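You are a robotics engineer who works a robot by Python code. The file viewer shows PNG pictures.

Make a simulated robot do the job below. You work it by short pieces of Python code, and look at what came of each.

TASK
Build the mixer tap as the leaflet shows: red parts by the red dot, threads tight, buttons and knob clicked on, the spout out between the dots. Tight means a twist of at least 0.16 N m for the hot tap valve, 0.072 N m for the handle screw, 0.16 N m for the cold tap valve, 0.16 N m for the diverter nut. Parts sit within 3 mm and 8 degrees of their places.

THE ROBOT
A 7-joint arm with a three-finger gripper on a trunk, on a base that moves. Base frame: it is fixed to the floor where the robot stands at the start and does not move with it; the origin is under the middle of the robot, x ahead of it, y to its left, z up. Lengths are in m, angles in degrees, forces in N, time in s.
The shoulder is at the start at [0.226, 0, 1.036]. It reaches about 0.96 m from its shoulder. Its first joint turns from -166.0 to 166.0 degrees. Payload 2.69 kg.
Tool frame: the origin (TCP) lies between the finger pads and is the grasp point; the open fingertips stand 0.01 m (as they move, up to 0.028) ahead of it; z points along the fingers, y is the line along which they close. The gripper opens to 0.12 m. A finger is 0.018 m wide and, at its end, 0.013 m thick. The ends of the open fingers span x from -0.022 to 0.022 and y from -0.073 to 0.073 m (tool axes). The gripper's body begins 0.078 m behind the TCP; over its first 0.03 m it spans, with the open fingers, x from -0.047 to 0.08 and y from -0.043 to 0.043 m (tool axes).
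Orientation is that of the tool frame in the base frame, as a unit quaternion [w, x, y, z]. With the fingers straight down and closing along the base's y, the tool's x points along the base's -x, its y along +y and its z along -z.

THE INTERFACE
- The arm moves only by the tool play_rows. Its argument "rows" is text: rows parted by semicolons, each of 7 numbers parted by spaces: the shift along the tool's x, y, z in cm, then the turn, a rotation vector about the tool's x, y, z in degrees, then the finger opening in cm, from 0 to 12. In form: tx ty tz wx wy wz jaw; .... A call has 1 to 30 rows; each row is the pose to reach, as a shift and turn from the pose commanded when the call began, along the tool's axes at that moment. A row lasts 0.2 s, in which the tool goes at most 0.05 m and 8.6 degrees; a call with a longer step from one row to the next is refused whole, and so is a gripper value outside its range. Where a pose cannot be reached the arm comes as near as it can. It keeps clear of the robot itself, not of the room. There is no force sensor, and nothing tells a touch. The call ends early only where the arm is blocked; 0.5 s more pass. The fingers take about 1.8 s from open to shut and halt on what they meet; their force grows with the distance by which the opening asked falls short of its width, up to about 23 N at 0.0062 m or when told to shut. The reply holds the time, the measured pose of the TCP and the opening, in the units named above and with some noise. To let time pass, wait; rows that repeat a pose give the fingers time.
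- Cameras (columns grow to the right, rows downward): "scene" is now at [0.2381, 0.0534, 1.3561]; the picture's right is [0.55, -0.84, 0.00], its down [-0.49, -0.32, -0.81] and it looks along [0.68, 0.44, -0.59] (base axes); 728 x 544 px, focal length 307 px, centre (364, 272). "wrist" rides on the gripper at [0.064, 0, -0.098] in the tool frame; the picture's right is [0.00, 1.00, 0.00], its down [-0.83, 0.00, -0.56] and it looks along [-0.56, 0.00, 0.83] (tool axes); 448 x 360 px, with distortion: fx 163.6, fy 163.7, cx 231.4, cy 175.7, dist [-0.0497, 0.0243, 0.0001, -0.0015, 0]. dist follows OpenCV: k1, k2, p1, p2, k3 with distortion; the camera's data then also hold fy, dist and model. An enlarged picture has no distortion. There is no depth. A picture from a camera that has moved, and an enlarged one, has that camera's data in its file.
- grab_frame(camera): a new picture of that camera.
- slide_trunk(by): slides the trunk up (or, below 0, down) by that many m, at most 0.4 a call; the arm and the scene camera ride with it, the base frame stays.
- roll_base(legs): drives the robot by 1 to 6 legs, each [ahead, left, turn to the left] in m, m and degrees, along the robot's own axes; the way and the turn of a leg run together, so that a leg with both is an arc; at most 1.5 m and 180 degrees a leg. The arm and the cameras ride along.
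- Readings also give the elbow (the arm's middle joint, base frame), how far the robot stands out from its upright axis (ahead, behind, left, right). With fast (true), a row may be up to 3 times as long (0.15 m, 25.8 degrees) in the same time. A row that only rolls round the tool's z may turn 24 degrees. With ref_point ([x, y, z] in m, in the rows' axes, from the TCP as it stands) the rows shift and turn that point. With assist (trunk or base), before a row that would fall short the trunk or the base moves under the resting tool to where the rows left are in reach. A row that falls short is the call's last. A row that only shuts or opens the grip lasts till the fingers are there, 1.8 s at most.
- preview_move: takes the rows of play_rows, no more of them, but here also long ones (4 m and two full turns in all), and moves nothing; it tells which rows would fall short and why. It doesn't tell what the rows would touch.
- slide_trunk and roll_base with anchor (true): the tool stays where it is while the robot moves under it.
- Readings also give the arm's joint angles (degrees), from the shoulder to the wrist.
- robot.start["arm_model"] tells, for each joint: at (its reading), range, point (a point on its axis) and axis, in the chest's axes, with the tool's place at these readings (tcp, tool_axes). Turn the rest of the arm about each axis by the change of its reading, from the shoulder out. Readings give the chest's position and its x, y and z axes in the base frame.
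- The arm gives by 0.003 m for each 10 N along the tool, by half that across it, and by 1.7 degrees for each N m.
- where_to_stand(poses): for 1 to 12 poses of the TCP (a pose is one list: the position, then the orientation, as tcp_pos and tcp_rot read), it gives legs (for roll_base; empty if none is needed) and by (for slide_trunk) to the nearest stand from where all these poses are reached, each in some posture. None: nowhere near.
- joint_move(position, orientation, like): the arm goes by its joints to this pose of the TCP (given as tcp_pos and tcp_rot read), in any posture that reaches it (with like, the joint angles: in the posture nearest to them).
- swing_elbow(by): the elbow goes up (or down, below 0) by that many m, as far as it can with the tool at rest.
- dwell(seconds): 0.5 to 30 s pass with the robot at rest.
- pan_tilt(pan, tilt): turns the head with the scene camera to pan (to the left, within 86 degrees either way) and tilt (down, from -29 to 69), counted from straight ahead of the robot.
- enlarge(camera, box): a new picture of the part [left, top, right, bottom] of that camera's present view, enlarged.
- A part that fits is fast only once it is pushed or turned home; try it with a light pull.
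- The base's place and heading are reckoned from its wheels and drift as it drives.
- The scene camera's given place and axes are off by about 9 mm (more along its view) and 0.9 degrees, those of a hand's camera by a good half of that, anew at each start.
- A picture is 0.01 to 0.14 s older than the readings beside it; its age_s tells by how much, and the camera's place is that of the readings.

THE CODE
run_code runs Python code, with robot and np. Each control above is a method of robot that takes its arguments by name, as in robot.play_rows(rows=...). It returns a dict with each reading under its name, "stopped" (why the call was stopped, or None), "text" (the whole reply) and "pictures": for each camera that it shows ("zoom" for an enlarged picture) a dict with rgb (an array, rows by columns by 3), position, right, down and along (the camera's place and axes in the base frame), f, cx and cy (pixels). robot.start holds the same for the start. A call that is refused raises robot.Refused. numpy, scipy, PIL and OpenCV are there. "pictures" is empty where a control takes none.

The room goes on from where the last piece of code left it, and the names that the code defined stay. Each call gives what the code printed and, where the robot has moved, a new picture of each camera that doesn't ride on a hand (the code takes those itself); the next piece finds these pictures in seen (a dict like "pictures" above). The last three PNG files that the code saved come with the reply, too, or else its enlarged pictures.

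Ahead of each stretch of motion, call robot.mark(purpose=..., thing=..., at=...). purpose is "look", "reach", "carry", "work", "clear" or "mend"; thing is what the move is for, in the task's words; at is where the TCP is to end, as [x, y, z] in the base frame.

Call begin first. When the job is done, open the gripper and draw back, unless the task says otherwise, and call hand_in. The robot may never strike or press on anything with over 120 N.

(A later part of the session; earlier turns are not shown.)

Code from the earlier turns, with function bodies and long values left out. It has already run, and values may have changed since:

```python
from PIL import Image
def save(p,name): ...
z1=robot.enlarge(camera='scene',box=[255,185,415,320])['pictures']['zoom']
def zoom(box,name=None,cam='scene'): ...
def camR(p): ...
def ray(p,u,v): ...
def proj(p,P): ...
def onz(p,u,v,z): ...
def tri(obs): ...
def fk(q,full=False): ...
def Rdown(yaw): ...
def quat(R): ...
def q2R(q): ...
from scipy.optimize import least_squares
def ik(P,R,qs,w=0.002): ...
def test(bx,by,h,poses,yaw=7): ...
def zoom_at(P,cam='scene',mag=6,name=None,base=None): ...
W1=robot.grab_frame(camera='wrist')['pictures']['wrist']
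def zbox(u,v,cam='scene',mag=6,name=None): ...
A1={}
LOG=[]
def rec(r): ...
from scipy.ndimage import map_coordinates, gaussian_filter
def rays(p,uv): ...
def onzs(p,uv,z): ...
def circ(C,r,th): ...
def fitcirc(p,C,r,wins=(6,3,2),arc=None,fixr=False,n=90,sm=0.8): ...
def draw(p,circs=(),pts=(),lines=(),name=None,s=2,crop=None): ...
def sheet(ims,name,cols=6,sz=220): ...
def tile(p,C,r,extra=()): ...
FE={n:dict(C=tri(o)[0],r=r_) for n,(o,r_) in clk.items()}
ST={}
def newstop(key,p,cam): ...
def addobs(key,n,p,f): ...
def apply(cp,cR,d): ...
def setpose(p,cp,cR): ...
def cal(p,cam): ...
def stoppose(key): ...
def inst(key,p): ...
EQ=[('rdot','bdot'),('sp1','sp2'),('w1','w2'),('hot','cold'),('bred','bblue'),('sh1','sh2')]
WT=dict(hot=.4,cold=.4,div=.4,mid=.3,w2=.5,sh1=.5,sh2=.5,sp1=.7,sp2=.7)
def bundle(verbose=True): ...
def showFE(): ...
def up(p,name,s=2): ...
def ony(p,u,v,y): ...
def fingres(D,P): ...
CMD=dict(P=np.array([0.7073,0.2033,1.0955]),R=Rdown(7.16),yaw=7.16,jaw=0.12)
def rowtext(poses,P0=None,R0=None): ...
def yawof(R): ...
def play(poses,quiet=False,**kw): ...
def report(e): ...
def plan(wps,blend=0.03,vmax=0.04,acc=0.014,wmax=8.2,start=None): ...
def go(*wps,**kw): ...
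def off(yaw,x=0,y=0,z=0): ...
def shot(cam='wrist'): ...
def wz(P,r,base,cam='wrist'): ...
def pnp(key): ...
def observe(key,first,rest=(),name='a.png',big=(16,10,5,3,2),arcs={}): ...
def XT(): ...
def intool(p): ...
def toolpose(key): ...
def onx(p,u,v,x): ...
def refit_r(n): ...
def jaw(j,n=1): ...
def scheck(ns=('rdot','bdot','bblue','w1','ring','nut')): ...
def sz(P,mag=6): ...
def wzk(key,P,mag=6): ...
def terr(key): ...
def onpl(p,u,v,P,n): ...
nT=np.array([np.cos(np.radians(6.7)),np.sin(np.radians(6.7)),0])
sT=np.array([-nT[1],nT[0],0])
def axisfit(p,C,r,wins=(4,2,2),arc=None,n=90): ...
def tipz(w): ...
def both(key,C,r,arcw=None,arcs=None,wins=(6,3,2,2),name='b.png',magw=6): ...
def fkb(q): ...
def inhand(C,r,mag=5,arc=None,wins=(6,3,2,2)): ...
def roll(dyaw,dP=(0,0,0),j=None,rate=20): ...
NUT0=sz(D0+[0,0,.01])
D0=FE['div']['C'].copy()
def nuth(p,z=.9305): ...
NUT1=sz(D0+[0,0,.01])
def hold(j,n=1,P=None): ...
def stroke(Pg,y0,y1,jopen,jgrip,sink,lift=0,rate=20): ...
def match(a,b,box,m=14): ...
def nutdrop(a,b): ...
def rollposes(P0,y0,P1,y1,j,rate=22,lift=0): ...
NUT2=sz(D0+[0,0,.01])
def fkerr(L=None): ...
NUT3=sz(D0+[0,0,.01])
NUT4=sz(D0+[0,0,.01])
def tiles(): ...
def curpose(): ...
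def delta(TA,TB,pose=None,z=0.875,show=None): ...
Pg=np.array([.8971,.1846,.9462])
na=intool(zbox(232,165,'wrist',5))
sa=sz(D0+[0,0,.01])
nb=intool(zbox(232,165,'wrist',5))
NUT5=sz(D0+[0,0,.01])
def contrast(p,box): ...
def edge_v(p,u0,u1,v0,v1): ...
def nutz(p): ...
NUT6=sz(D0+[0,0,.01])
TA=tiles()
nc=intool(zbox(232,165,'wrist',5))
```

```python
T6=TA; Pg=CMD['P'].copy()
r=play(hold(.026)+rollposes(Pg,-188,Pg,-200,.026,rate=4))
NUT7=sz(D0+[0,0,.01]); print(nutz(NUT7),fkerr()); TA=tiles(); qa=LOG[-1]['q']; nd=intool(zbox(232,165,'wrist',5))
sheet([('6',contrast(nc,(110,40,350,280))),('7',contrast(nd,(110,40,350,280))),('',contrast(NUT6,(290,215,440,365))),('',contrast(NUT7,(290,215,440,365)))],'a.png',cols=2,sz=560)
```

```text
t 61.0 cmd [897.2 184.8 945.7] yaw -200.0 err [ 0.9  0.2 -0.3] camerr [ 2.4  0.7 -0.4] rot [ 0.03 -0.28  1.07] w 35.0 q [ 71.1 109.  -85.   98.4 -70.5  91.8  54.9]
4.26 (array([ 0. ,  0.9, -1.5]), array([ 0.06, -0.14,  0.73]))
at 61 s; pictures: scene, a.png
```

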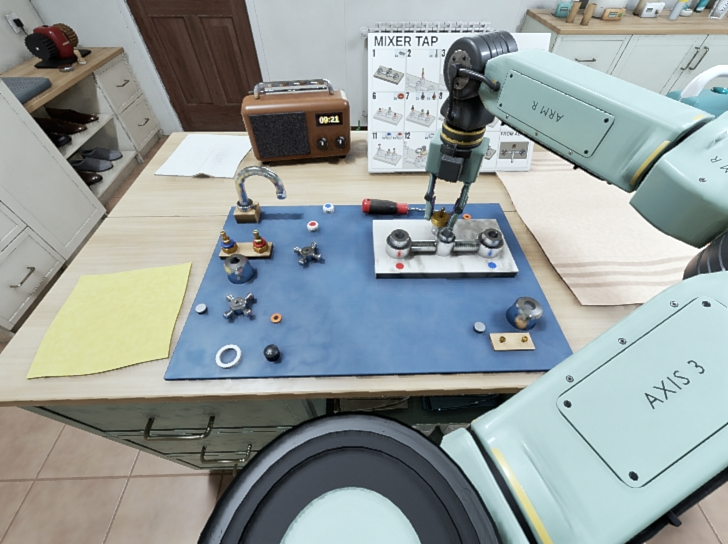

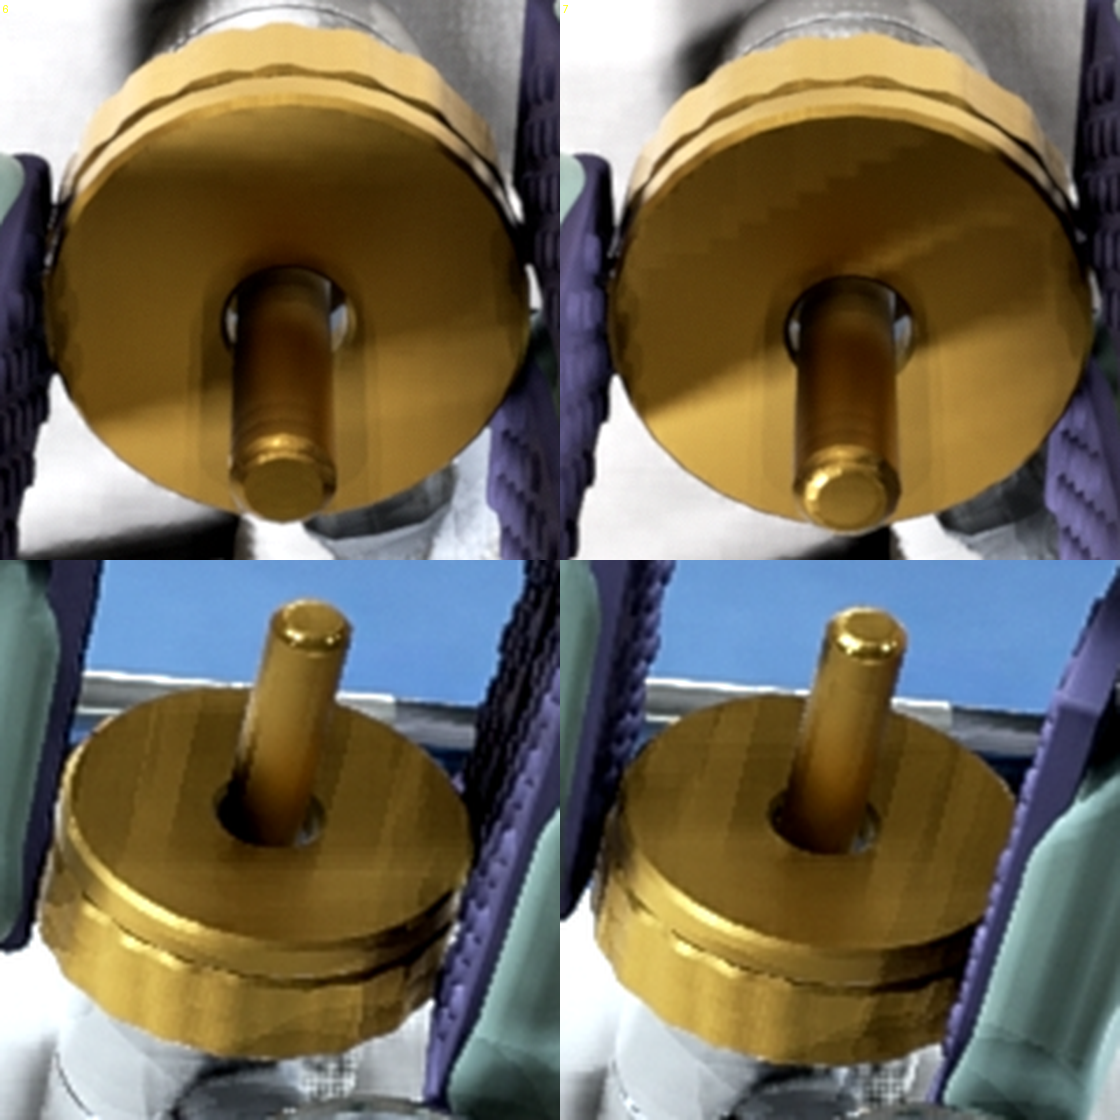

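```python
robot.mark(purpose='clear',thing='diverter nut',at=list(CMD['P']+[0,0,.05]))
r=play(hold(.041)); TB=tiles(); delta(TA,TB); print(LOG[-1]['q']-qa)
pr=inst('S1',A1['ring']); 
print('knob',tri([(pr,545,388),(inst('W1',W1),1166/3,216/3),(inst('S0',z1),250,448)]))
def fitcorner(p,C,d1,d2,wins=(12,5,2.5),L=(.003,.022),sm=.8):
    img=gaussian_filter(p['rgb'].astype(float),(sm,sm,0)); H,W=img.shape[:2]; C=np.array(C,float); ls=[]; q=[]; Es=[]
    for d,o in ((d1,d2),(d2,d1)):
        t=np.linspace(*L,40); X=C+t[:,None]*d; uv=proj(p,X); tt=uv[-1]-uv[0]; tt/=np.linalg.norm(tt); nn=np.array([tt[1],-tt[0]])
        if (proj(p,X[20]+o*.001)-uv[20])@nn<0: nn=-nn     # nn points inward
        for win in wins:
            ok=(uv[:,0]>win+3)&(uv[:,0]<W-win-3)&(uv[:,1]>win+3)&(uv[:,1]<H-win-3)
            if ok.sum()<15: return None
            u=uv[ok]; s=np.arange(-win-1,win+1.01,.25); Y_=u[:,None,:]+s[None,:,None]*nn
            v=map_coordinates(img[...,0],[Y_[...,1]-.5,Y_[...,0]-.5],order=1); g=v[:,4:]-v[:,:-4]; ss=s[2:-2]
            k=np.clip(np.argmax(g,1),2,len(ss)-3); i=np.arange(len(k)); a,b,c=g[i,k-2],g[i,k],g[i,k+2]
            o_=ss[k]+np.clip(.5*(a-c)/np.minimum(a-2*b+c,-1e-6),-1,1)*.5; tu=(u-uv[0])@tt
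            so=least_squares(lambda x:o_-x[0]-x[1]*tu/100,[np.median(o_),0],loss='cauchy',f_scale=.4); inl=np.mean((np.abs(so.fun)<.7)&(b>7)); E=u+o_[:,None]*nn
            uv=uv+(so.x[0]+so.x[1]*((uv-uv[0])@tt)/100)[:,None]*nn
        ls.append(np.cross(np.r_[uv[0],1],np.r_[uv[-1],1])); q.append(inl*(abs(so.x[1])<1.5)); Es+=list(E)
    x=np.cross(*ls); return dict(uv=x[:2]/x[2],inl=min(q),E=np.array(Es))
def ctile(p,f):
    u,v=f['uv']; return draw(p,pts=[f['uv']],crop=[u-50,v-50,u+50,v+50],s=2)
w9=inst('W9',ST['W9']['full']); w13=inst('W13',ST['W13']['full'])
for n,(u,v),a_,b_ in (('cFR',(184,38),nT,sT),('cFL',(752,39),nT,-sT),('cBR',(278,318),-nT,sT),('cBL',(650,321),-nT,-sT)):
    FE[n]=dict(C=onz(w9,u/2,v/2,FE['rdot']['C'][2]),r=.012,d1=a_,d2=b_); print(n,FE[n]['C'])
```

```text
t 61.6 cmd [897.2 184.8 945.7] yaw -200.0 err [-1.2  1.5 -1.7] camerr [ 1.2 -0.4 -1.6] rot [-0.1  -0.01  0.29] w 41.0 q [ 71.1 109.1 -85.1  98.4 -70.4  91.9  55.6]
n 154 shift mm [-0.82 -0.04 -0.73] turn deg [-0.059  0.218 -0.76 ] res 0.22 -> twist N m 0.45
[ 0.   0.1 -0.1  0.   0.1  0.1  0.7]
knob (array([0.6136, 0.4454, 0.8866]), [1.5, 1.5, 0.3])
cFR [0.8085 0.0451 0.8881]
cFL [0.7785 0.3003 0.8881]
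cBR [0.9512 0.0591 0.8881]
cBL [0.9209 0.3177 0.8881]
at 62 s; pictures: scene, 308_zoom.png, 309_zoom.png, 310_zoom.png
```

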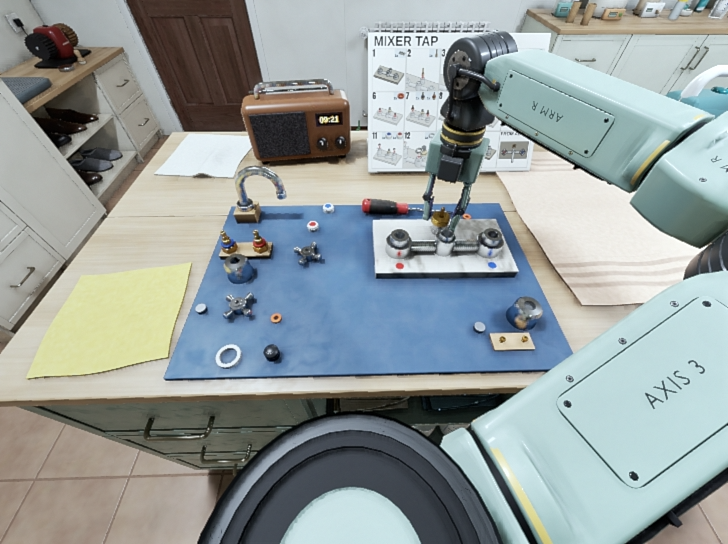

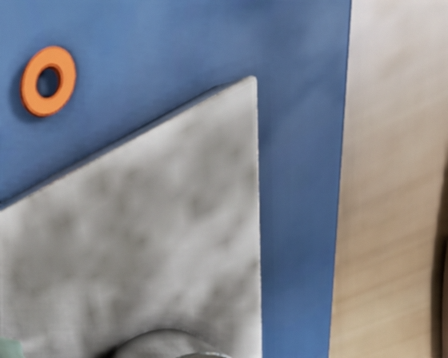

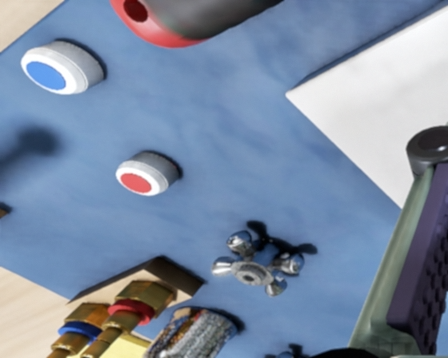

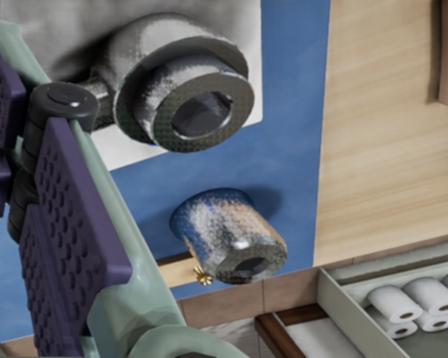

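```python
def colourok(n,p,f):
    uv=proj(p,circ(f['C'],f['r']*.85,np.linspace(0,6.28,40))); H,W=p['rgb'].shape[:2]
    if (uv[:,0]<0).any() or (uv[:,0]>=W).any() or (uv[:,1]<0).any() or (uv[:,1]>=H).any(): return False
    c=p['rgb'][uv[:,1].astype(int),uv[:,0].astype(int)].astype(int); R,G,B=c.T
    if n in('rdot','bred','vr'): m=R>G+15
    elif n in('bdot','bblue','vb'): m=(B>R+25)&(B>110)
    elif n in('w1','w2'): m=R>B+45
    elif n=='ring': m=c.min(1)>140
    else: m=(c.max(1)-c.min(1)<45)&(c.min(1)>55)
    return m.mean()>.93
def obs(key,names,cam='wrist',name='a.png',arcs={},quiet=False):
    W=shot(cam); s=newstop(key,W,cam); s['log']=LOG[-1]; s['full']=W; ims=[]; H_,W_=W['rgb'].shape[:2]
    for n in names:
        e=FE[n]; b=inst(key,W); q=(e['C']-b['position'])@camR(b); u,v=proj(b,e['C'])
        if q[2]<.02 or not(6<u<W_-6 and 6<v<(H_-6 if cam=='scene' else 272)): continue
        k=1 if len(s['obs'])>=2 else 2
        if 'd1' in e:
            p0=wz(e['C']+(e['d1']+e['d2'])*.007,.014,b,cam); p=inst(key,p0); f=fitcorner(p,e['C'],e['d1'],e['d2'],wins=(8*k,5,2.5))
            if f is None: continue
            good=f['inl']>.85; ims.append(('%s %.2f %s'%(n,f['inl'],'' if good else 'BAD'),ctile(p,f)))
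        else:
            p0=wz(e['C'],e['r'],b,cam); p=inst(key,p0); f=fitcirc(p,e['C'],e['r'],wins=(16,10,5) if k==2 and cam=='wrist' else (6,4),fixr=True,arc=arcs.get(n))
            if f: f=fitcirc(p,f['C'],e['r'],wins=(3,2),arc=arcs.get(n))
            if f is None: continue
            good=f['inl']>.78 and abs(f['r']/e['r']-1)<.05 and (n in arcs or colourok(n,p,f)); ims.append(('%s %.2f %.2f %s'%(n,f['r']*1e3,f['inl'],'' if good else 'BAD'),tile(p,f['C'],f['r'])))
        if good: addobs(key,n,p0,dict(f)); pnp(key)
    if s['obs'] and not quiet: print(key,pnp(key),s['n'].round(2))
    if name and ims: sheet(ims,name,cols=8,sz=165)
    return s
CN=['cFR','cFL','cBR','cBL']
for n in CN: WT[n]=.5
WT.update(bred=.7,bblue=.7,w1=.6,ring=.6)
obs('S2',['rdot','bdot','bred','bblue','w1','w2','ring','sp1','sp2']+CN,'scene','a.png')
obs('W15',['bred','bblue','w2','cold']+CN,name='b.png')
for k in ('W9','W10','W11','W2','W1','W4','W13'):
    W=ST[k].get('full',W1)
    for n in CN:
        e=FE[n]; b=inst(k,W); u,v=proj(b,e['C'])
        if 10<u<438 and 10<v<230:
            f=fitcorner(b,e['C'],e['d1'],e['d2'],wins=(2.5,1.5),L=(.004,.03),sm=.3)
            if f and f['inl']>.9:
                o,d=ray(W,*f['uv']); q=d@camR(W); ST[k]['obs'][n]=dict(xy=q[:2]/q[2],f=250)
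EQ+=[('cFR','cFL'),('cFR','cBR'),('cFR','cBL')]
bundle(); showFE()
```

```text
S2 {'rdot': 0.2, 'bdot': 0.1, 'bred': 0.3, 'bblue': 0.1, 'w1': 0.2, 'w2': 0.2, 'ring': 0.1, 'sp1': 0.2, 'sp2': 0.1, 'cFR': 8.4, 'cFL': 5.7, 'cBR': 3.4, 'cBL': 0.6} [-0.12 -0.11  0.18 -0.26  0.06 -0.15]
W15 {'bred': 0.3, 'bblue': 0.4, 'w2': 0.4, 'cBR': 9.9, 'cBL': 5.3} [-0.53  0.41  0.07  0.24 -1.79  0.03]
Dw [ -0.15  -2.56  -4.55   2.34 -10.68  -0.98] [0.26 0.31 0.51 0.75 1.01 1.31] Ds [ 3.12 10.17 17.62 -1.97 -1.91 -8.93]
S0 [ 2.52  3.49 -4.47  0.38  0.37  0.28] {'rdot': 0.1, 'bdot': 0.1, 'bred': 0.2, 'bblue': 0.2, 'w1': 0.2, 'sp1': 0.1, 'sp2': 0.2, 'ring': 0.2, 'nut': 0.3, 'hot': 0.3, 'cold': 0.6, 'div': 1.1, 'mid': 0.4, 'sh1': 0.4, 'sh2': 0.9}
S1 [ 0.1   0.16  0.03  0.12 -0.14  0.03] {'rdot': 0.1, 'bdot': 0.2, 'bred': 0.4, 'bblue': 0.3, 'w1': 0.0, 'w2': 0.0, 'sp1': 0.1, 'sp2': 0.1, 'ring': 0.1, 'nut': 0.3, 'hot': 0.5, 'cold': 0.7, 'div': 0.4, 'mid': 0.3, 'sh1': 0.2, 'sh2': 0.7}
W1 [ 0.16  0.99 -0.25 -0.32  0.87 -0.48] {'rdot': 0.1, 'bdot': 0.1, 'w1': 0.1, 'w2': 0.3, 'sp2': 0.1, 'sp1': 0.1, 'bblue': 0.1, 'ring': 0.2, 'hot': 0.3, 'cold': 0.8, 'div': 0.2, 'sh2': 0.9, 'cFR': 2.3, 'cBR': 0.8, 'cBL': 0.4}
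W2 [-0.81 -0.52  1.08 -0.74  0.74  1.75] {'bred': 0.4, 'rdot': 0.2, 'bblue': 0.2, 'w2': 0.4, 'bdot': 0.2, 'nut': 0.2, 'hot': 1.0, 'cold': 0.1, 'div': 0.5, 'cFR': 0.2, 'cFL': 0.2}
W3 [-0.11 -0.62  0.36 -0.67 -1.1   0.39] {'bred': 0.3, 'rdot': 0.1, 'nut': 0.2, 'hot': 0.6}
W4 [-0.57  0.53 -1.45  0.49  0.28  1.43] {'bdot': 0.0, 'bblue': 0.1, 'cold': 0.1, 'div': 0.7, 'cFR': 0.2, 'cBR': 0.4, 'cBL': 0.4}
W5 [-0.48  0.19 -0.92 -0.09 -0.6  -1.97] {'bdot': 0.1, 'cold': 0.1, 'div': 0.6}
W6 [ 0.13 -0.09 -0.2   0.65 -0.32 -1.09] {'bdot': 0.1, 'cold': 0.7, 'div': 0.1}
W7 [0.31 0.09 0.49 0.23 0.31 1.07] {'bred': 0.1, 'bblue': 0.1, 'nut': 0.1}
W8 [-0.02 -0.42  0.    0.29 -0.01  0.15] {'bred': 0.0}
W9 [ 1.34  0.39 -0.56  0.22  0.34 -1.4 ] {'bdot': 0.0, 'rdot': 0.2, 'bred': 0.2, 'w2': 0.6, 'bblue': 0.1, 'cFR': 0.6, 'cFL': 0.9, 'cBR': 0.6, 'cBL': 0.5}
W10 [-0.57 -0.35  0.31  0.03 -0.44 -0.28] {'bdot': 0.1, 'rdot': 0.1, 'bred': 0.2, 'w2': 0.3, 'bblue': 0.2, 'cBR': 0.4, 'cBL': 0.5}
W11 [-0.41  0.43 -0.14 -0.22  0.52 -0.77] {'bdot': 0.1, 'rdot': 0.2, 'bred': 0.4, 'bblue': 0.2, 'cBR': 0.3, 'cBL': 0.5}
W12 [ 0.71 -0.59  1.28  0.09 -0.93  0.55] {'bdot': 0.0, 'rdot': 0.1, 'bblue': 0.2, 'cold': 0.4}
W13 [ 0.91 -0.49 -0.21  0.39  0.25  0.26] {'w2': 0.1, 'w1': 0.2, 'ring': 0.2, 'sp2': 0.1, 'hot': 0.3, 'cBR': 0.4, 'cBL': 0.3}
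S2 [-0.08 -0.15  0.12 -0.37  0.11 -0.18] {'rdot': 0.2, 'bdot': 0.1, 'bred': 0.2, 'bblue': 0.1, 'w1': 0.1, 'w2': 0.1, 'ring': 0.1, 'sp1': 0.1, 'sp2': 0.0, 'cFR': 0.5, 'cFL': 0.8, 'cBR': 0.2, 'cBL': 0.5}
W15 [-0.55  0.33 -0.14 -0.23 -0.34  0.48] {'bred': 0.2, 'bblue': 0.1, 'w2': 0.3, 'cBR': 0.2, 'cBL': 0.3}
rdot [797.73 258.27 888.18] 7.94 [0.28 0.28 0.61]
bdot [817.25  89.24 888.18] 7.9 [0.35 0.35 0.61]
bred [902.05 442.95 881.23] 7.44 [0.41 0.38 0.62]
bblue [965.75 421.15 881.24] 7.43 [0.42 0.38 0.62]
w1 [676.39 458.56 872.42] 8.65 [0.51 0.53 0.63]
w2 [971.28 113.5  872.38] 8.69 [0.37 0.35 0.63]
sp1 [679.77 587.93 877.73] 8.17 [0.65 0.67 0.64]
sp2 [691.24 125.92 877.72] 8.34 [0.41 0.42 0.64]
ring [602.77 510.44 875.53] 18.07 [0.62 0.65 0.65]
nut [873.44 520.21 880.63] 17.61 [0.51 0.48 0.64]
hot [837.45 262.82 927.64] 16.87 [0.28 0.27 0.6 ]
cold [857.05  93.63 927.69] 16.62 [0.33 0.34 0.6 ]
div [898.81 184.48 922.67] 13.0 [0.3  0.28 0.62]
mid [846.47 178.46 931.92] 11.57 [1.02 0.36 1.  ]
sh1 [764.27 551.09 905.74] 17.98 [0.7  0.66 0.73]
sh2 [719.73  52.26 905.74] 18.0 [0.51 0.49 0.72]
cFR [807.65  42.83 886.97] 12.0 [0.43 0.44 0.62]
cFL [777.66 300.94 886.94] 12.0 [0.35 0.35 0.62]
cBR [951.76  59.47 886.97] 12.0 [0.41 0.41 0.62]
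cBL [921.7  317.93 887.03] 12.0 [0.32 0.31 0.62]
at 62 s; pictures: a.png, b.png
```

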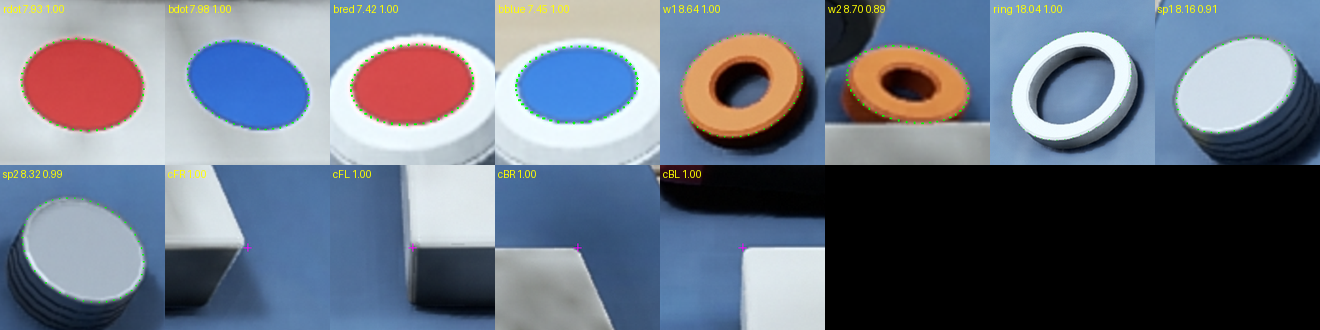

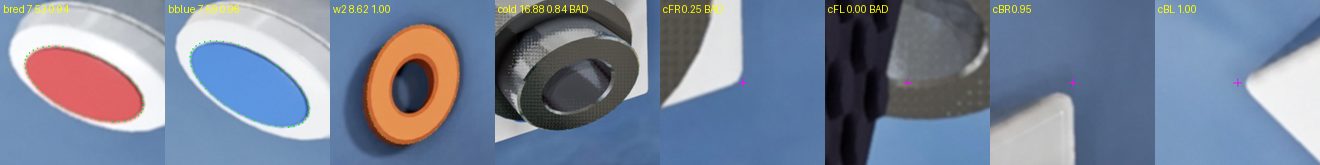

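```python
nT=np.array([np.cos(np.radians(6.6)),np.sin(np.radians(6.6)),0]); sT=np.array([-nT[1],nT[0],0]); MAT=.8675
pr=inst('S1',A1['ring']); f=fitcirc(pr,onz(pr,562,425,MAT+.001),.0115,wins=(8,4,2),arc=[(120,250)]); print(f['C'],f['r'])
Q,rr,i=axisfit(pr,np.r_[f['C'][:2],.884],.0115,wins=(6,3,2),arc=[(-60,100)]); print(Q,rr,i); draw(pr,[(f['C'],f['r']),(Q,rr)],crop=[490,345,630,485],s=5,name='b.png')
KN=np.r_[f['C'][:2],.886]; Y=-175; ERR=np.array([.001,-.0003,-.0005])
H=KN+[0,0,.02+.028]-ERR; P=CMD['P'].copy()
pl=plan([(np.r_[P[:2],1.0],-200,.041,.025),(np.r_[H[:2],.985],Y,.04),(H,Y,.04,.018)],blend=.02); print(len(pl),robot.preview_move(rows=rowtext(pl))['text'])
robot.mark(purpose='reach',thing='diverter knob',at=list(KN+[0,0,.015]))
r=play(pl); up(shot(),'w.png',2)
```

```text
[0.6135 0.4462 0.8685] 0.0110448275773806
[0.6135 0.4462 0.8825] 0.010960348620447091 1.0
15 every row is in reach
t 65.0 cmd [612.5 446.5 934.5] yaw -175.0 err [-0.6 -0.4  1.1] camerr [ 1.4 -0.2  0.8] rot [ 0.04 -0.01  0.04] w 41.0 q [ 49.5 108.5 -66.6 143.8 -60.5  88.  100. ]
at 65 s; pictures: scene, b.png, w.png
```

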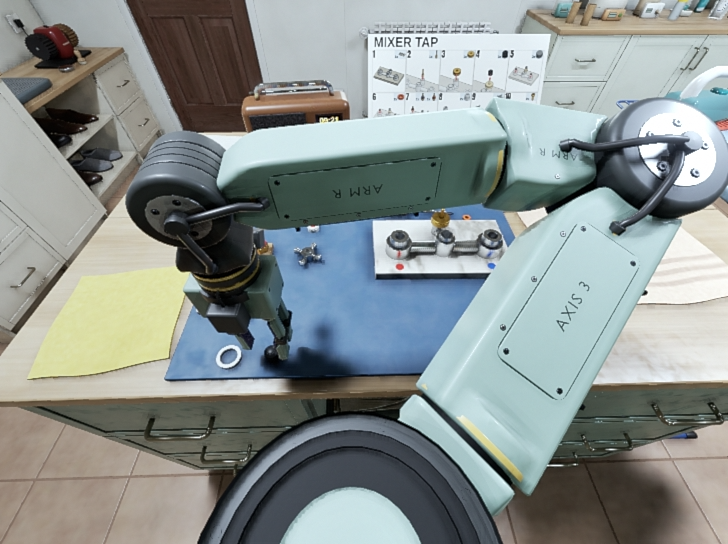

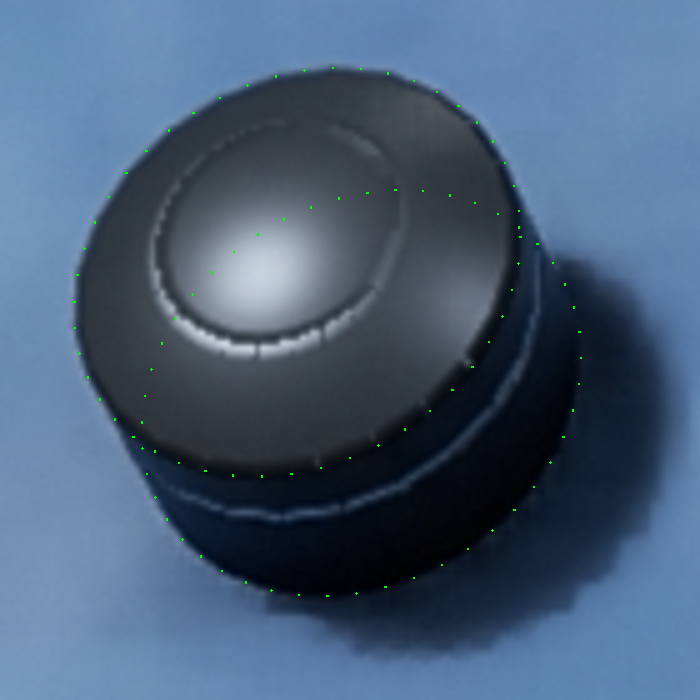

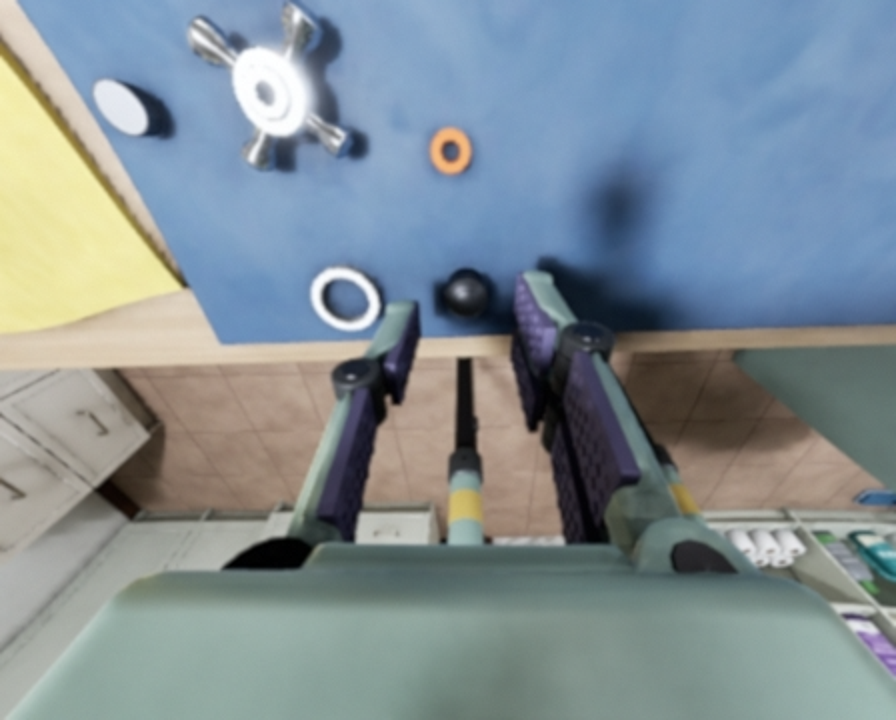

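```python
obs('W16',['w1','ring','sp1'],name='a.png'); tp,tR=terr('W16')
K16={n:wzk('W16',P,m) for n,P,m in (('h1',[.688,.527,.885],3),)}
pw=wzk('W16',KN); f=fitcirc(pw,np.r_[KN[:2],.8825],.011,wins=(8,4,2),arc=[(100,270)],fixr=True); print(f['C'],f['inl']); draw(pw,[(f['C'],f['r'])],name='b.png')
print(tri([(pw,*f['uv']),(pr,*proj(pr,Q))]))
```

```text
W16 {'w1': 0.2, 'ring': 0.3} [ 0.15  0.    0.28 -0.01  0.87 -1.03]
W16 tool-cmd [ 1.31 -0.48  0.55] [ 0.03 -0.01  0.11]
[0.6129 0.4461 0.8825] 1.0
(array([0.6132, 0.4461, 0.8831]), [0.0, 0.0])
at 65 s; pictures: a.png, b.png
```

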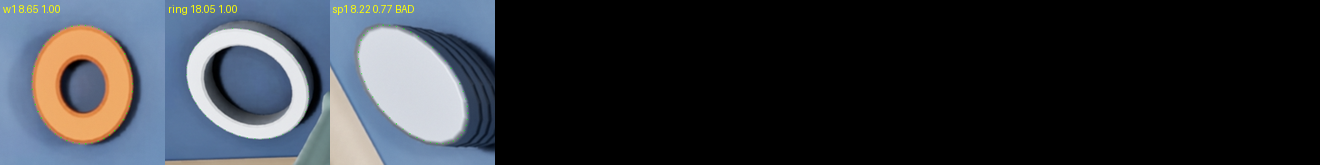

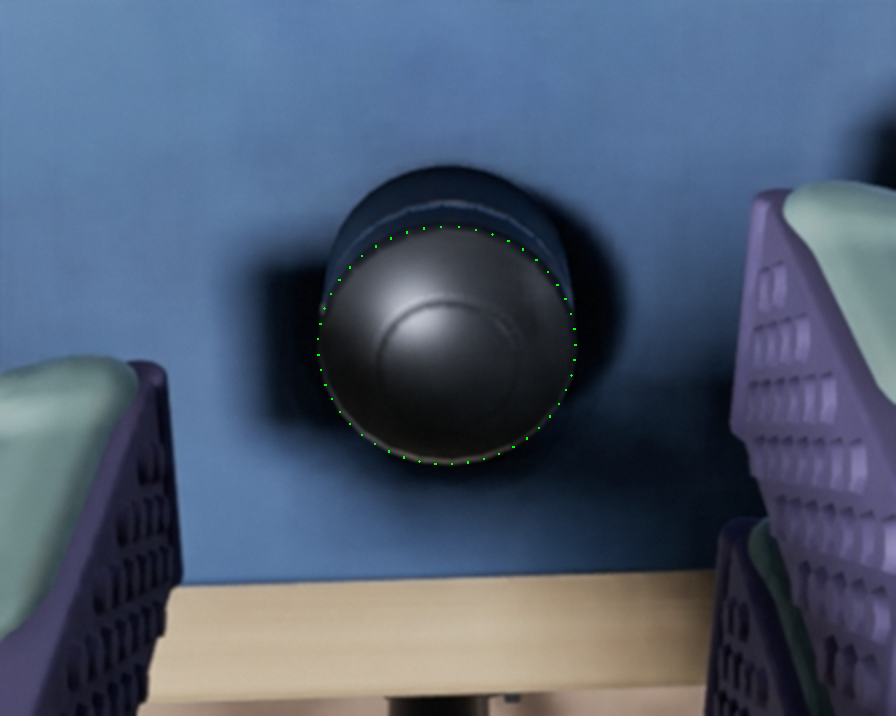

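```python
KN=np.array([.6132,.4461,.883]); ERR=tp-CMD['P']; D0=FE['div']['C'].copy()
P=np.r_[KN[:2],MAT+.0035+.0284]-off(Y,0,.0004)-ERR*[1,1,.5]
r=play(plan([(P,Y,.033,.012)])+[(P,Rdown(Y),.012)]*2)
ERR=np.array([.0013,-.0003,-.0003]); KB=.0284+.0035
Pd=np.r_[D0[:2],.9485+.005+KB]-off(Y,0,.0004)-ERR
robot.mark(purpose='carry',thing='diverter knob',at=list(Pd-[0,0,.017]))
r=go((np.r_[P[:2],.97],Y,.012,.03),(np.r_[Pd[:2]+[-.03,.03],1.01],Y,.012),(np.r_[Pd[:2],1.01],Y,.012,.02),(Pd,Y,.012,.01),blend=.03)
obs('W17',['w2','bred','bblue','w1','ring']+CN); tp,tR=terr('W17')
obs('S3',['rdot','bdot','bred','bblue','w1','w2','sp2'],'scene',None)
def szk(key,P,mag=6):
    u,v=proj(inst(key,ST[key]['full']),np.array(P)); return inst(key,zbox(u,v,'scene',mag))
pw,ps=wzk('W17',tp+tR@[0,0,.025]),szk('S3',D0+[0,0,.03]); up(pw,'b.png'); draw(ps,crop=[264,172,464,372],s=5,name='c.png');
```

```text
t 67.1 cmd [611.9 447.  899.1] yaw -175.0 err [-0.6  1.3  0.7] camerr [ 1.7  0.1 -0.3] rot [0.01 0.08 0.2 ] w 21.4 q [ 48.3 106.9 -73.1 146.3 -66.7  85.  101.8]
t 70.7 cmd [897.5 185.2 985.7] yaw -175.0 err [-0.4 -1.1 -1.6] camerr [ 1.7 -2.2 -2. ] rot [-0.11  0.    0.09] w 21.4 q [ 69.4 104.9 -76.3  95.1 -73.5 101.9  31.6]
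W17 {'w2': 0.0, 'bred': 0.3, 'w1': 0.4, 'ring': 0.4, 'cFR': 0.4, 'cFL': 1.0, 'cBR': 0.1, 'cBL': 0.9} [-0.31 -0.09 -0.34 -1.19 -0.61 -1.12]
W17 tool-cmd [ 1.78 -1.85 -1.67] [-0.05  0.07  0.12]
S3 {'rdot': 0.1, 'bdot': 0.0, 'bred': 0.1, 'bblue': 0.1, 'w1': 0.2, 'w2': 0.1, 'sp2': 0.1} [-0.05 -0.06 -0.01 -0.24  0.07 -0.06]
at 71 s; pictures: scene, a.png, b.png, c.png
```

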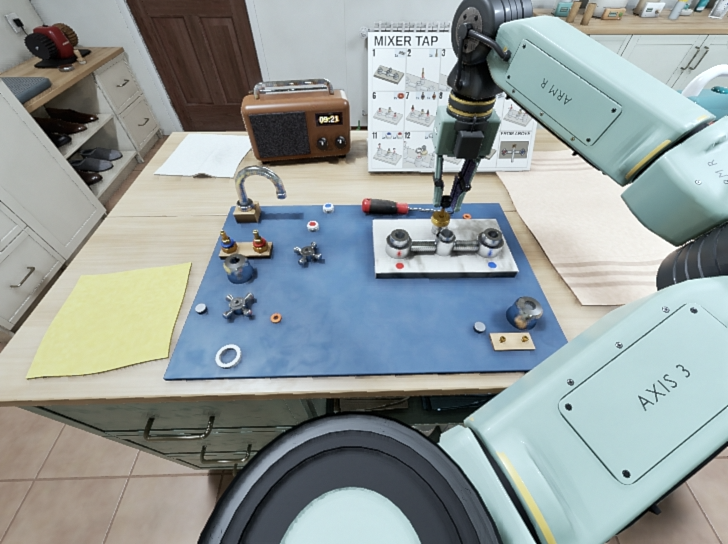

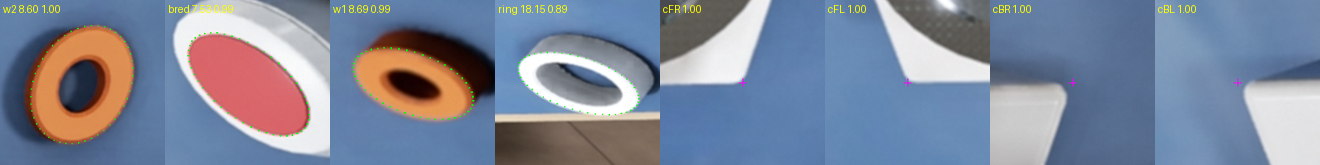

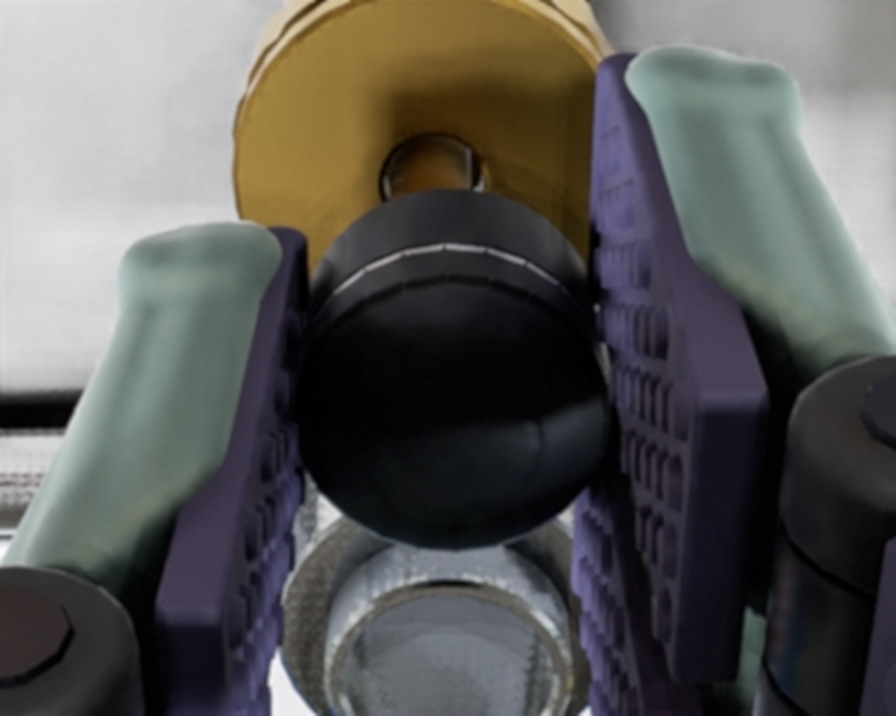

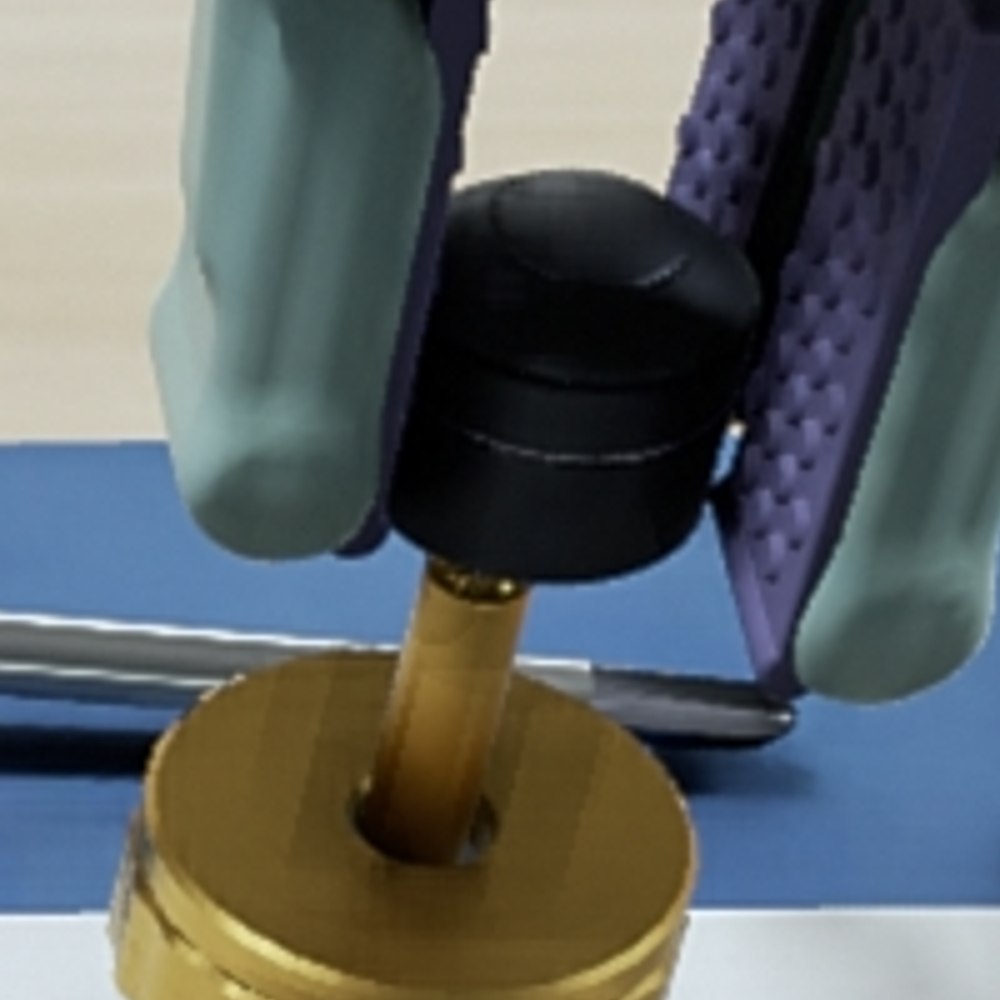

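```python
KBc=tp+tR@[0,.0004,KB]
f=fitcirc(pw,KBc,.011,wins=(8,4,2),arc=[(-55,65)],fixr=True); g=fitcirc(ps,KBc,.011,wins=(5,3,2),arc=[(130,265)],fixr=True)
Kb,e=tri([(pw,*f['uv']),(ps,*g['uv'])]); print(Kb,e,'in tool',tR.T@(Kb-tp),'to axis',Kb-D0)
Q,rr,i=axisfit(ps,np.r_[D0[:2],.9268],.0172,wins=(4,2,2),arc=[(50,130),(240,320),(-10,20)]); print('nut top',Q,rr,i)
draw(ps,[(Kb,.011),(np.r_[D0[:2],.9478],.0035),(Q,rr)],crop=[264,172,464,372],s=5,name='c.png'); draw(pw,[(Kb,.011),(Q,.0047),(Q,rr)],name='b.png');
```

```text
[0.8998 0.1831 0.9541] [0.1, 0.1] in tool [0.0006 0.0003 0.0299] to axis [ 0.001  -0.0014  0.0315]
nut top [0.8989 0.1847 0.9271] 0.017337425385597238 0.8555555555555555
at 71 s; pictures: c.png, b.png
```

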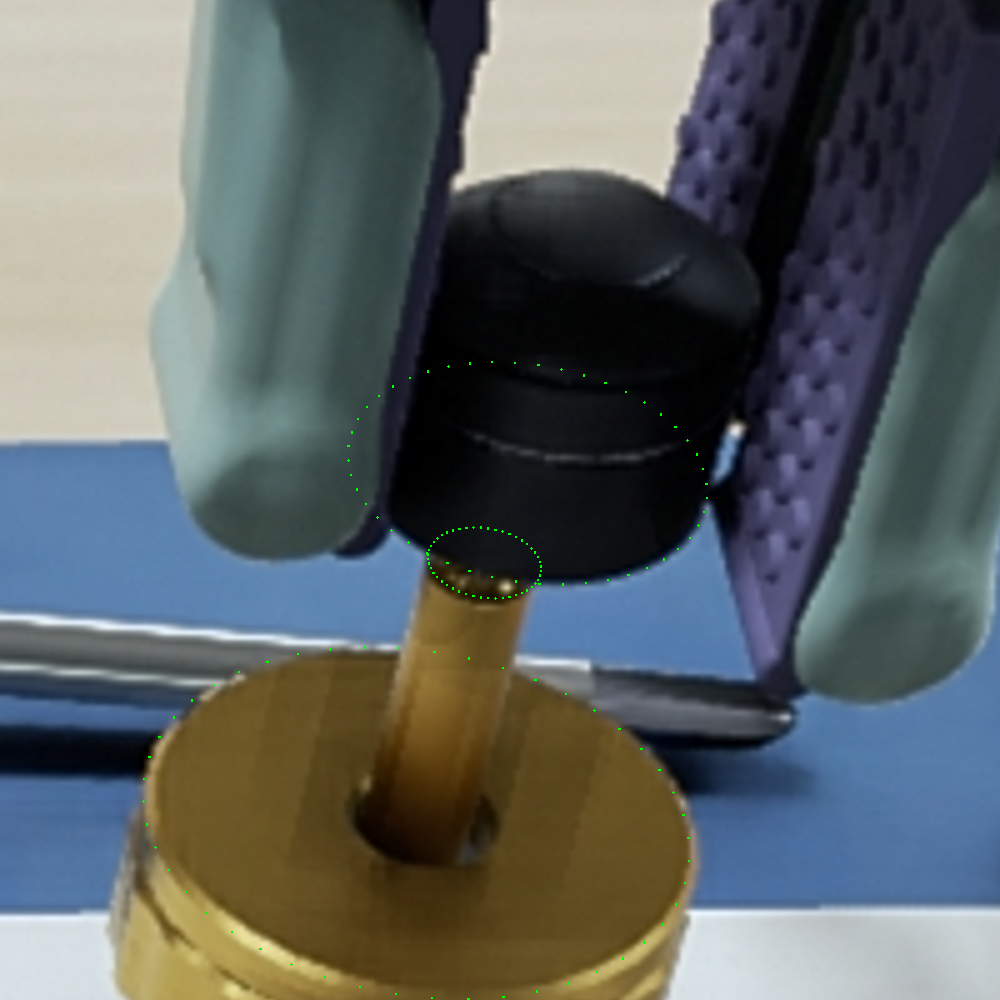

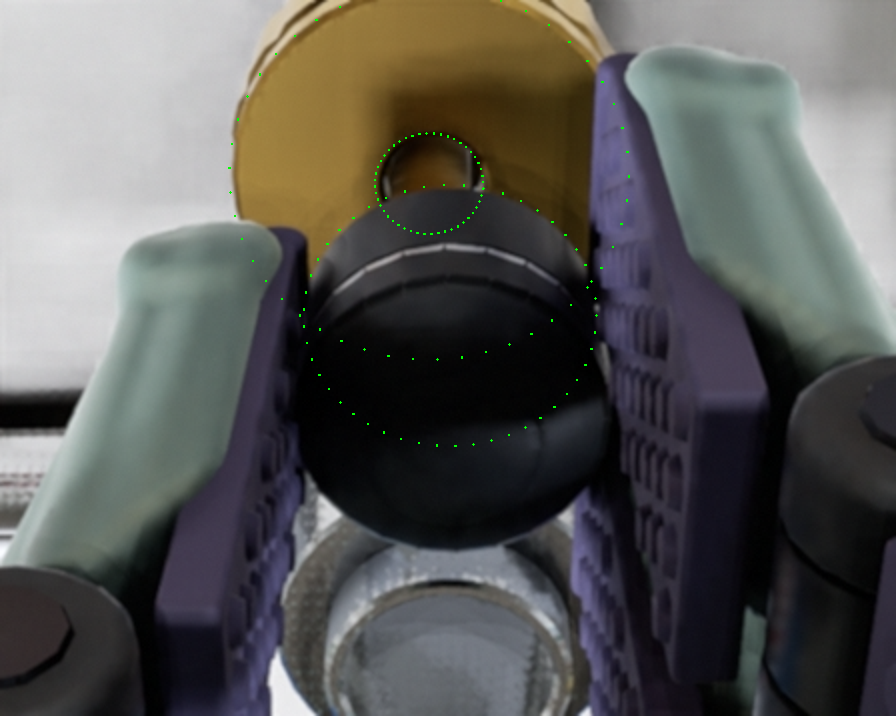

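```python
FE['ntop']=dict(C=np.r_[D0[:2],.9271],r=.0173); CT=['w2','bred','bblue','w1','ring']+CN; CS=['rdot','bdot','bred','bblue','w1','w2','sp2']+CN
NK=[18]
def look(scene=True,names=None):
    NK[0]+=1; k='W%d'%NK[0]; obs(k,names or [n for n in ['rdot','bdot']+CT],name=None,quiet=True); print({n:v for n,v in pnp(k).items()}) if ST[k]['obs'] else print('no landmarks')
    ks=None
    if scene: ks='S%d'%NK[0]; obs(ks,CS,'scene',None,quiet=True)
    tp,tR=terr(k); return k,ks,tp,tR
KC=np.array([.0005,.0003,.031])
P=CMD['P']+[-.0009,.0015,0]
r=go((P-[0,0,.002],Y,.012,.003),(P-[0,0,.0115],Y,.012,.003))
k,ks,tp,tR=look(); print((tp+tR@KC-D0)*1e3)
pw,ps=wzk(k,tp+tR@[0,0,.025]),szk(ks,D0+[0,0,.02]); cs=[(tp+tR@[.0006,.0003,.0299],.011)]; draw(pw,cs,name='b.png'); draw(ps,cs,crop=[264,172,464,372],s=4,name='c.png');
```

```text
t 71.9 cmd [896.6 186.7 974.2] yaw -175.0 err [ 0.2 -0.6 -1.7] camerr [ 0.7  0.4 -0.6] rot [-0.03  0.02  0.1 ] w 21.4 q [ 69.5 104.2 -77.   96.4 -74.1 101.   32.3]
{'w2': 0.2, 'bred': 0.2, 'w1': 0.5, 'ring': 0.1, 'cBR': 0.4, 'cBL': 0.3}
W19 tool-cmd [ 1.46 -0.03 -0.69] [-0.08  0.07  0.12]
[-0.2907  1.8708 19.8385]
at 72 s; pictures: scene, b.png, c.png
```

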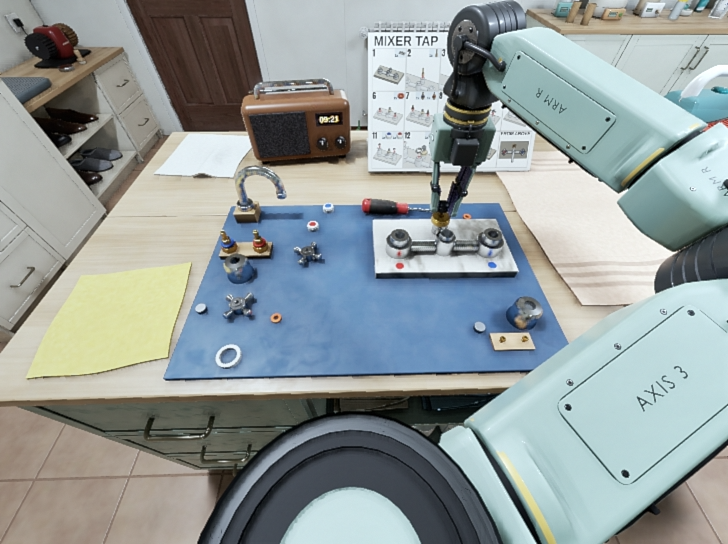

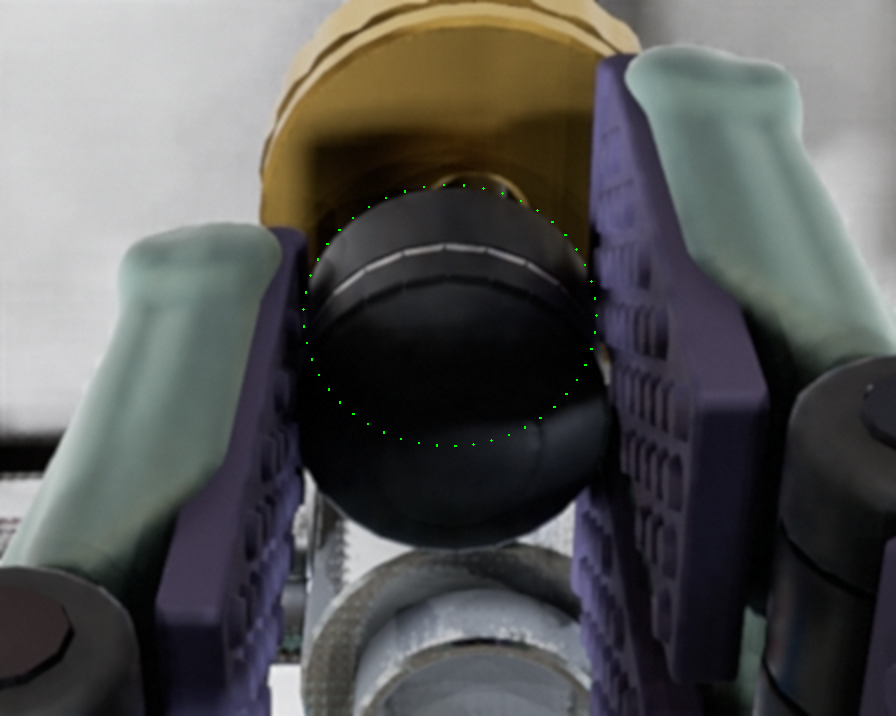

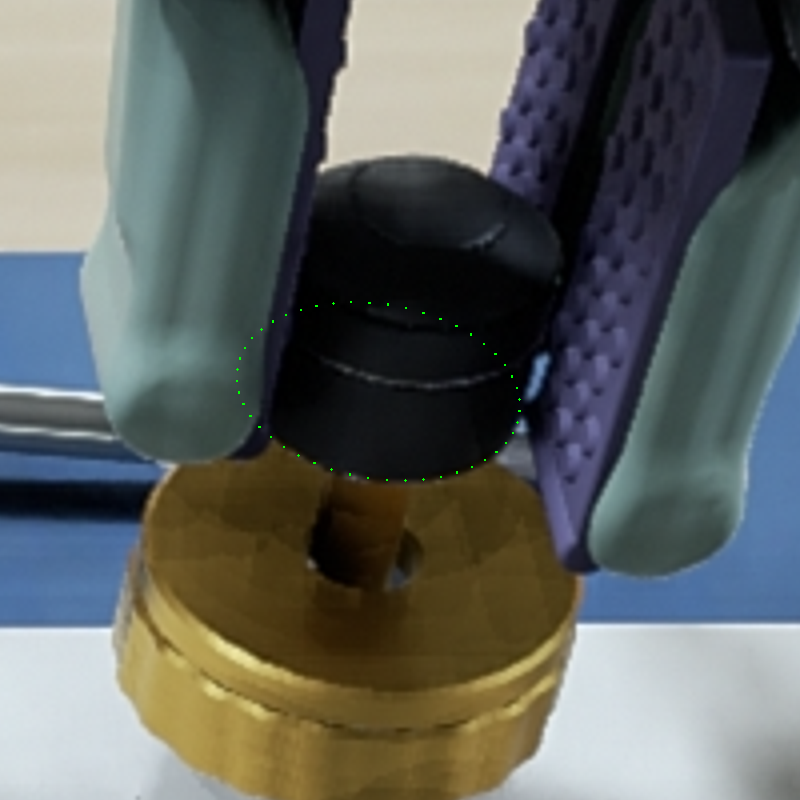

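```python
robot.mark(purpose='work',thing='diverter knob',at=list(CMD['P']-[0,0,.009]))
P=CMD['P']+[.0002,-.0014,0]
r=go((P-[0,0,.002],Y,.012,.003),(P-[0,0,.009],Y,.012,.003))
k,ks,tp,tR=look(); print((tp+tR@KC-D0)*1e3)
def knobview():
    pw,ps=wzk(k,tp+tR@[0,0,.025]),szk(ks,D0+[0,0,.02]); cs=[(tp+tR@[.0006,.0003,.0299],.011)]; draw(pw,cs,name='b.png'); draw(ps,cs,crop=[264,172,464,372],s=4,name='c.png')
    g=fitcirc(ps,cs[0][0],.011,wins=(5,3,2),arc=[(130,265)],fixr=True); o=np.array(ps['position']); d=g['C']-o; t=((D0-o)[:2]@d[:2])/(d[:2]@d[:2]); print('knob rim',((o+t*d)*1e3).round(2))
knobview()
```

```text
t 72.9 cmd [896.8 185.3 965.2] yaw -175.0 err [0.3 0.3 4.4] camerr [1.1 0.2 2.8] rot [ 0.   -0.07  0.07] w 21.4 q [ 69.6 103.8 -77.5  96.6 -74.6 100.5  32.3]
{'w2': 0.2, 'w1': 0.3, 'cBR': 0.4, 'cBL': 0.4}
W20 tool-cmd [ 1.75 -0.01  3.33] [-0.04 -0.12  0.09]
[ 0.3052  0.5119 14.8584]
knob rim [898.98 185.26 938.86]
at 73 s; pictures: scene, b.png, c.png
```

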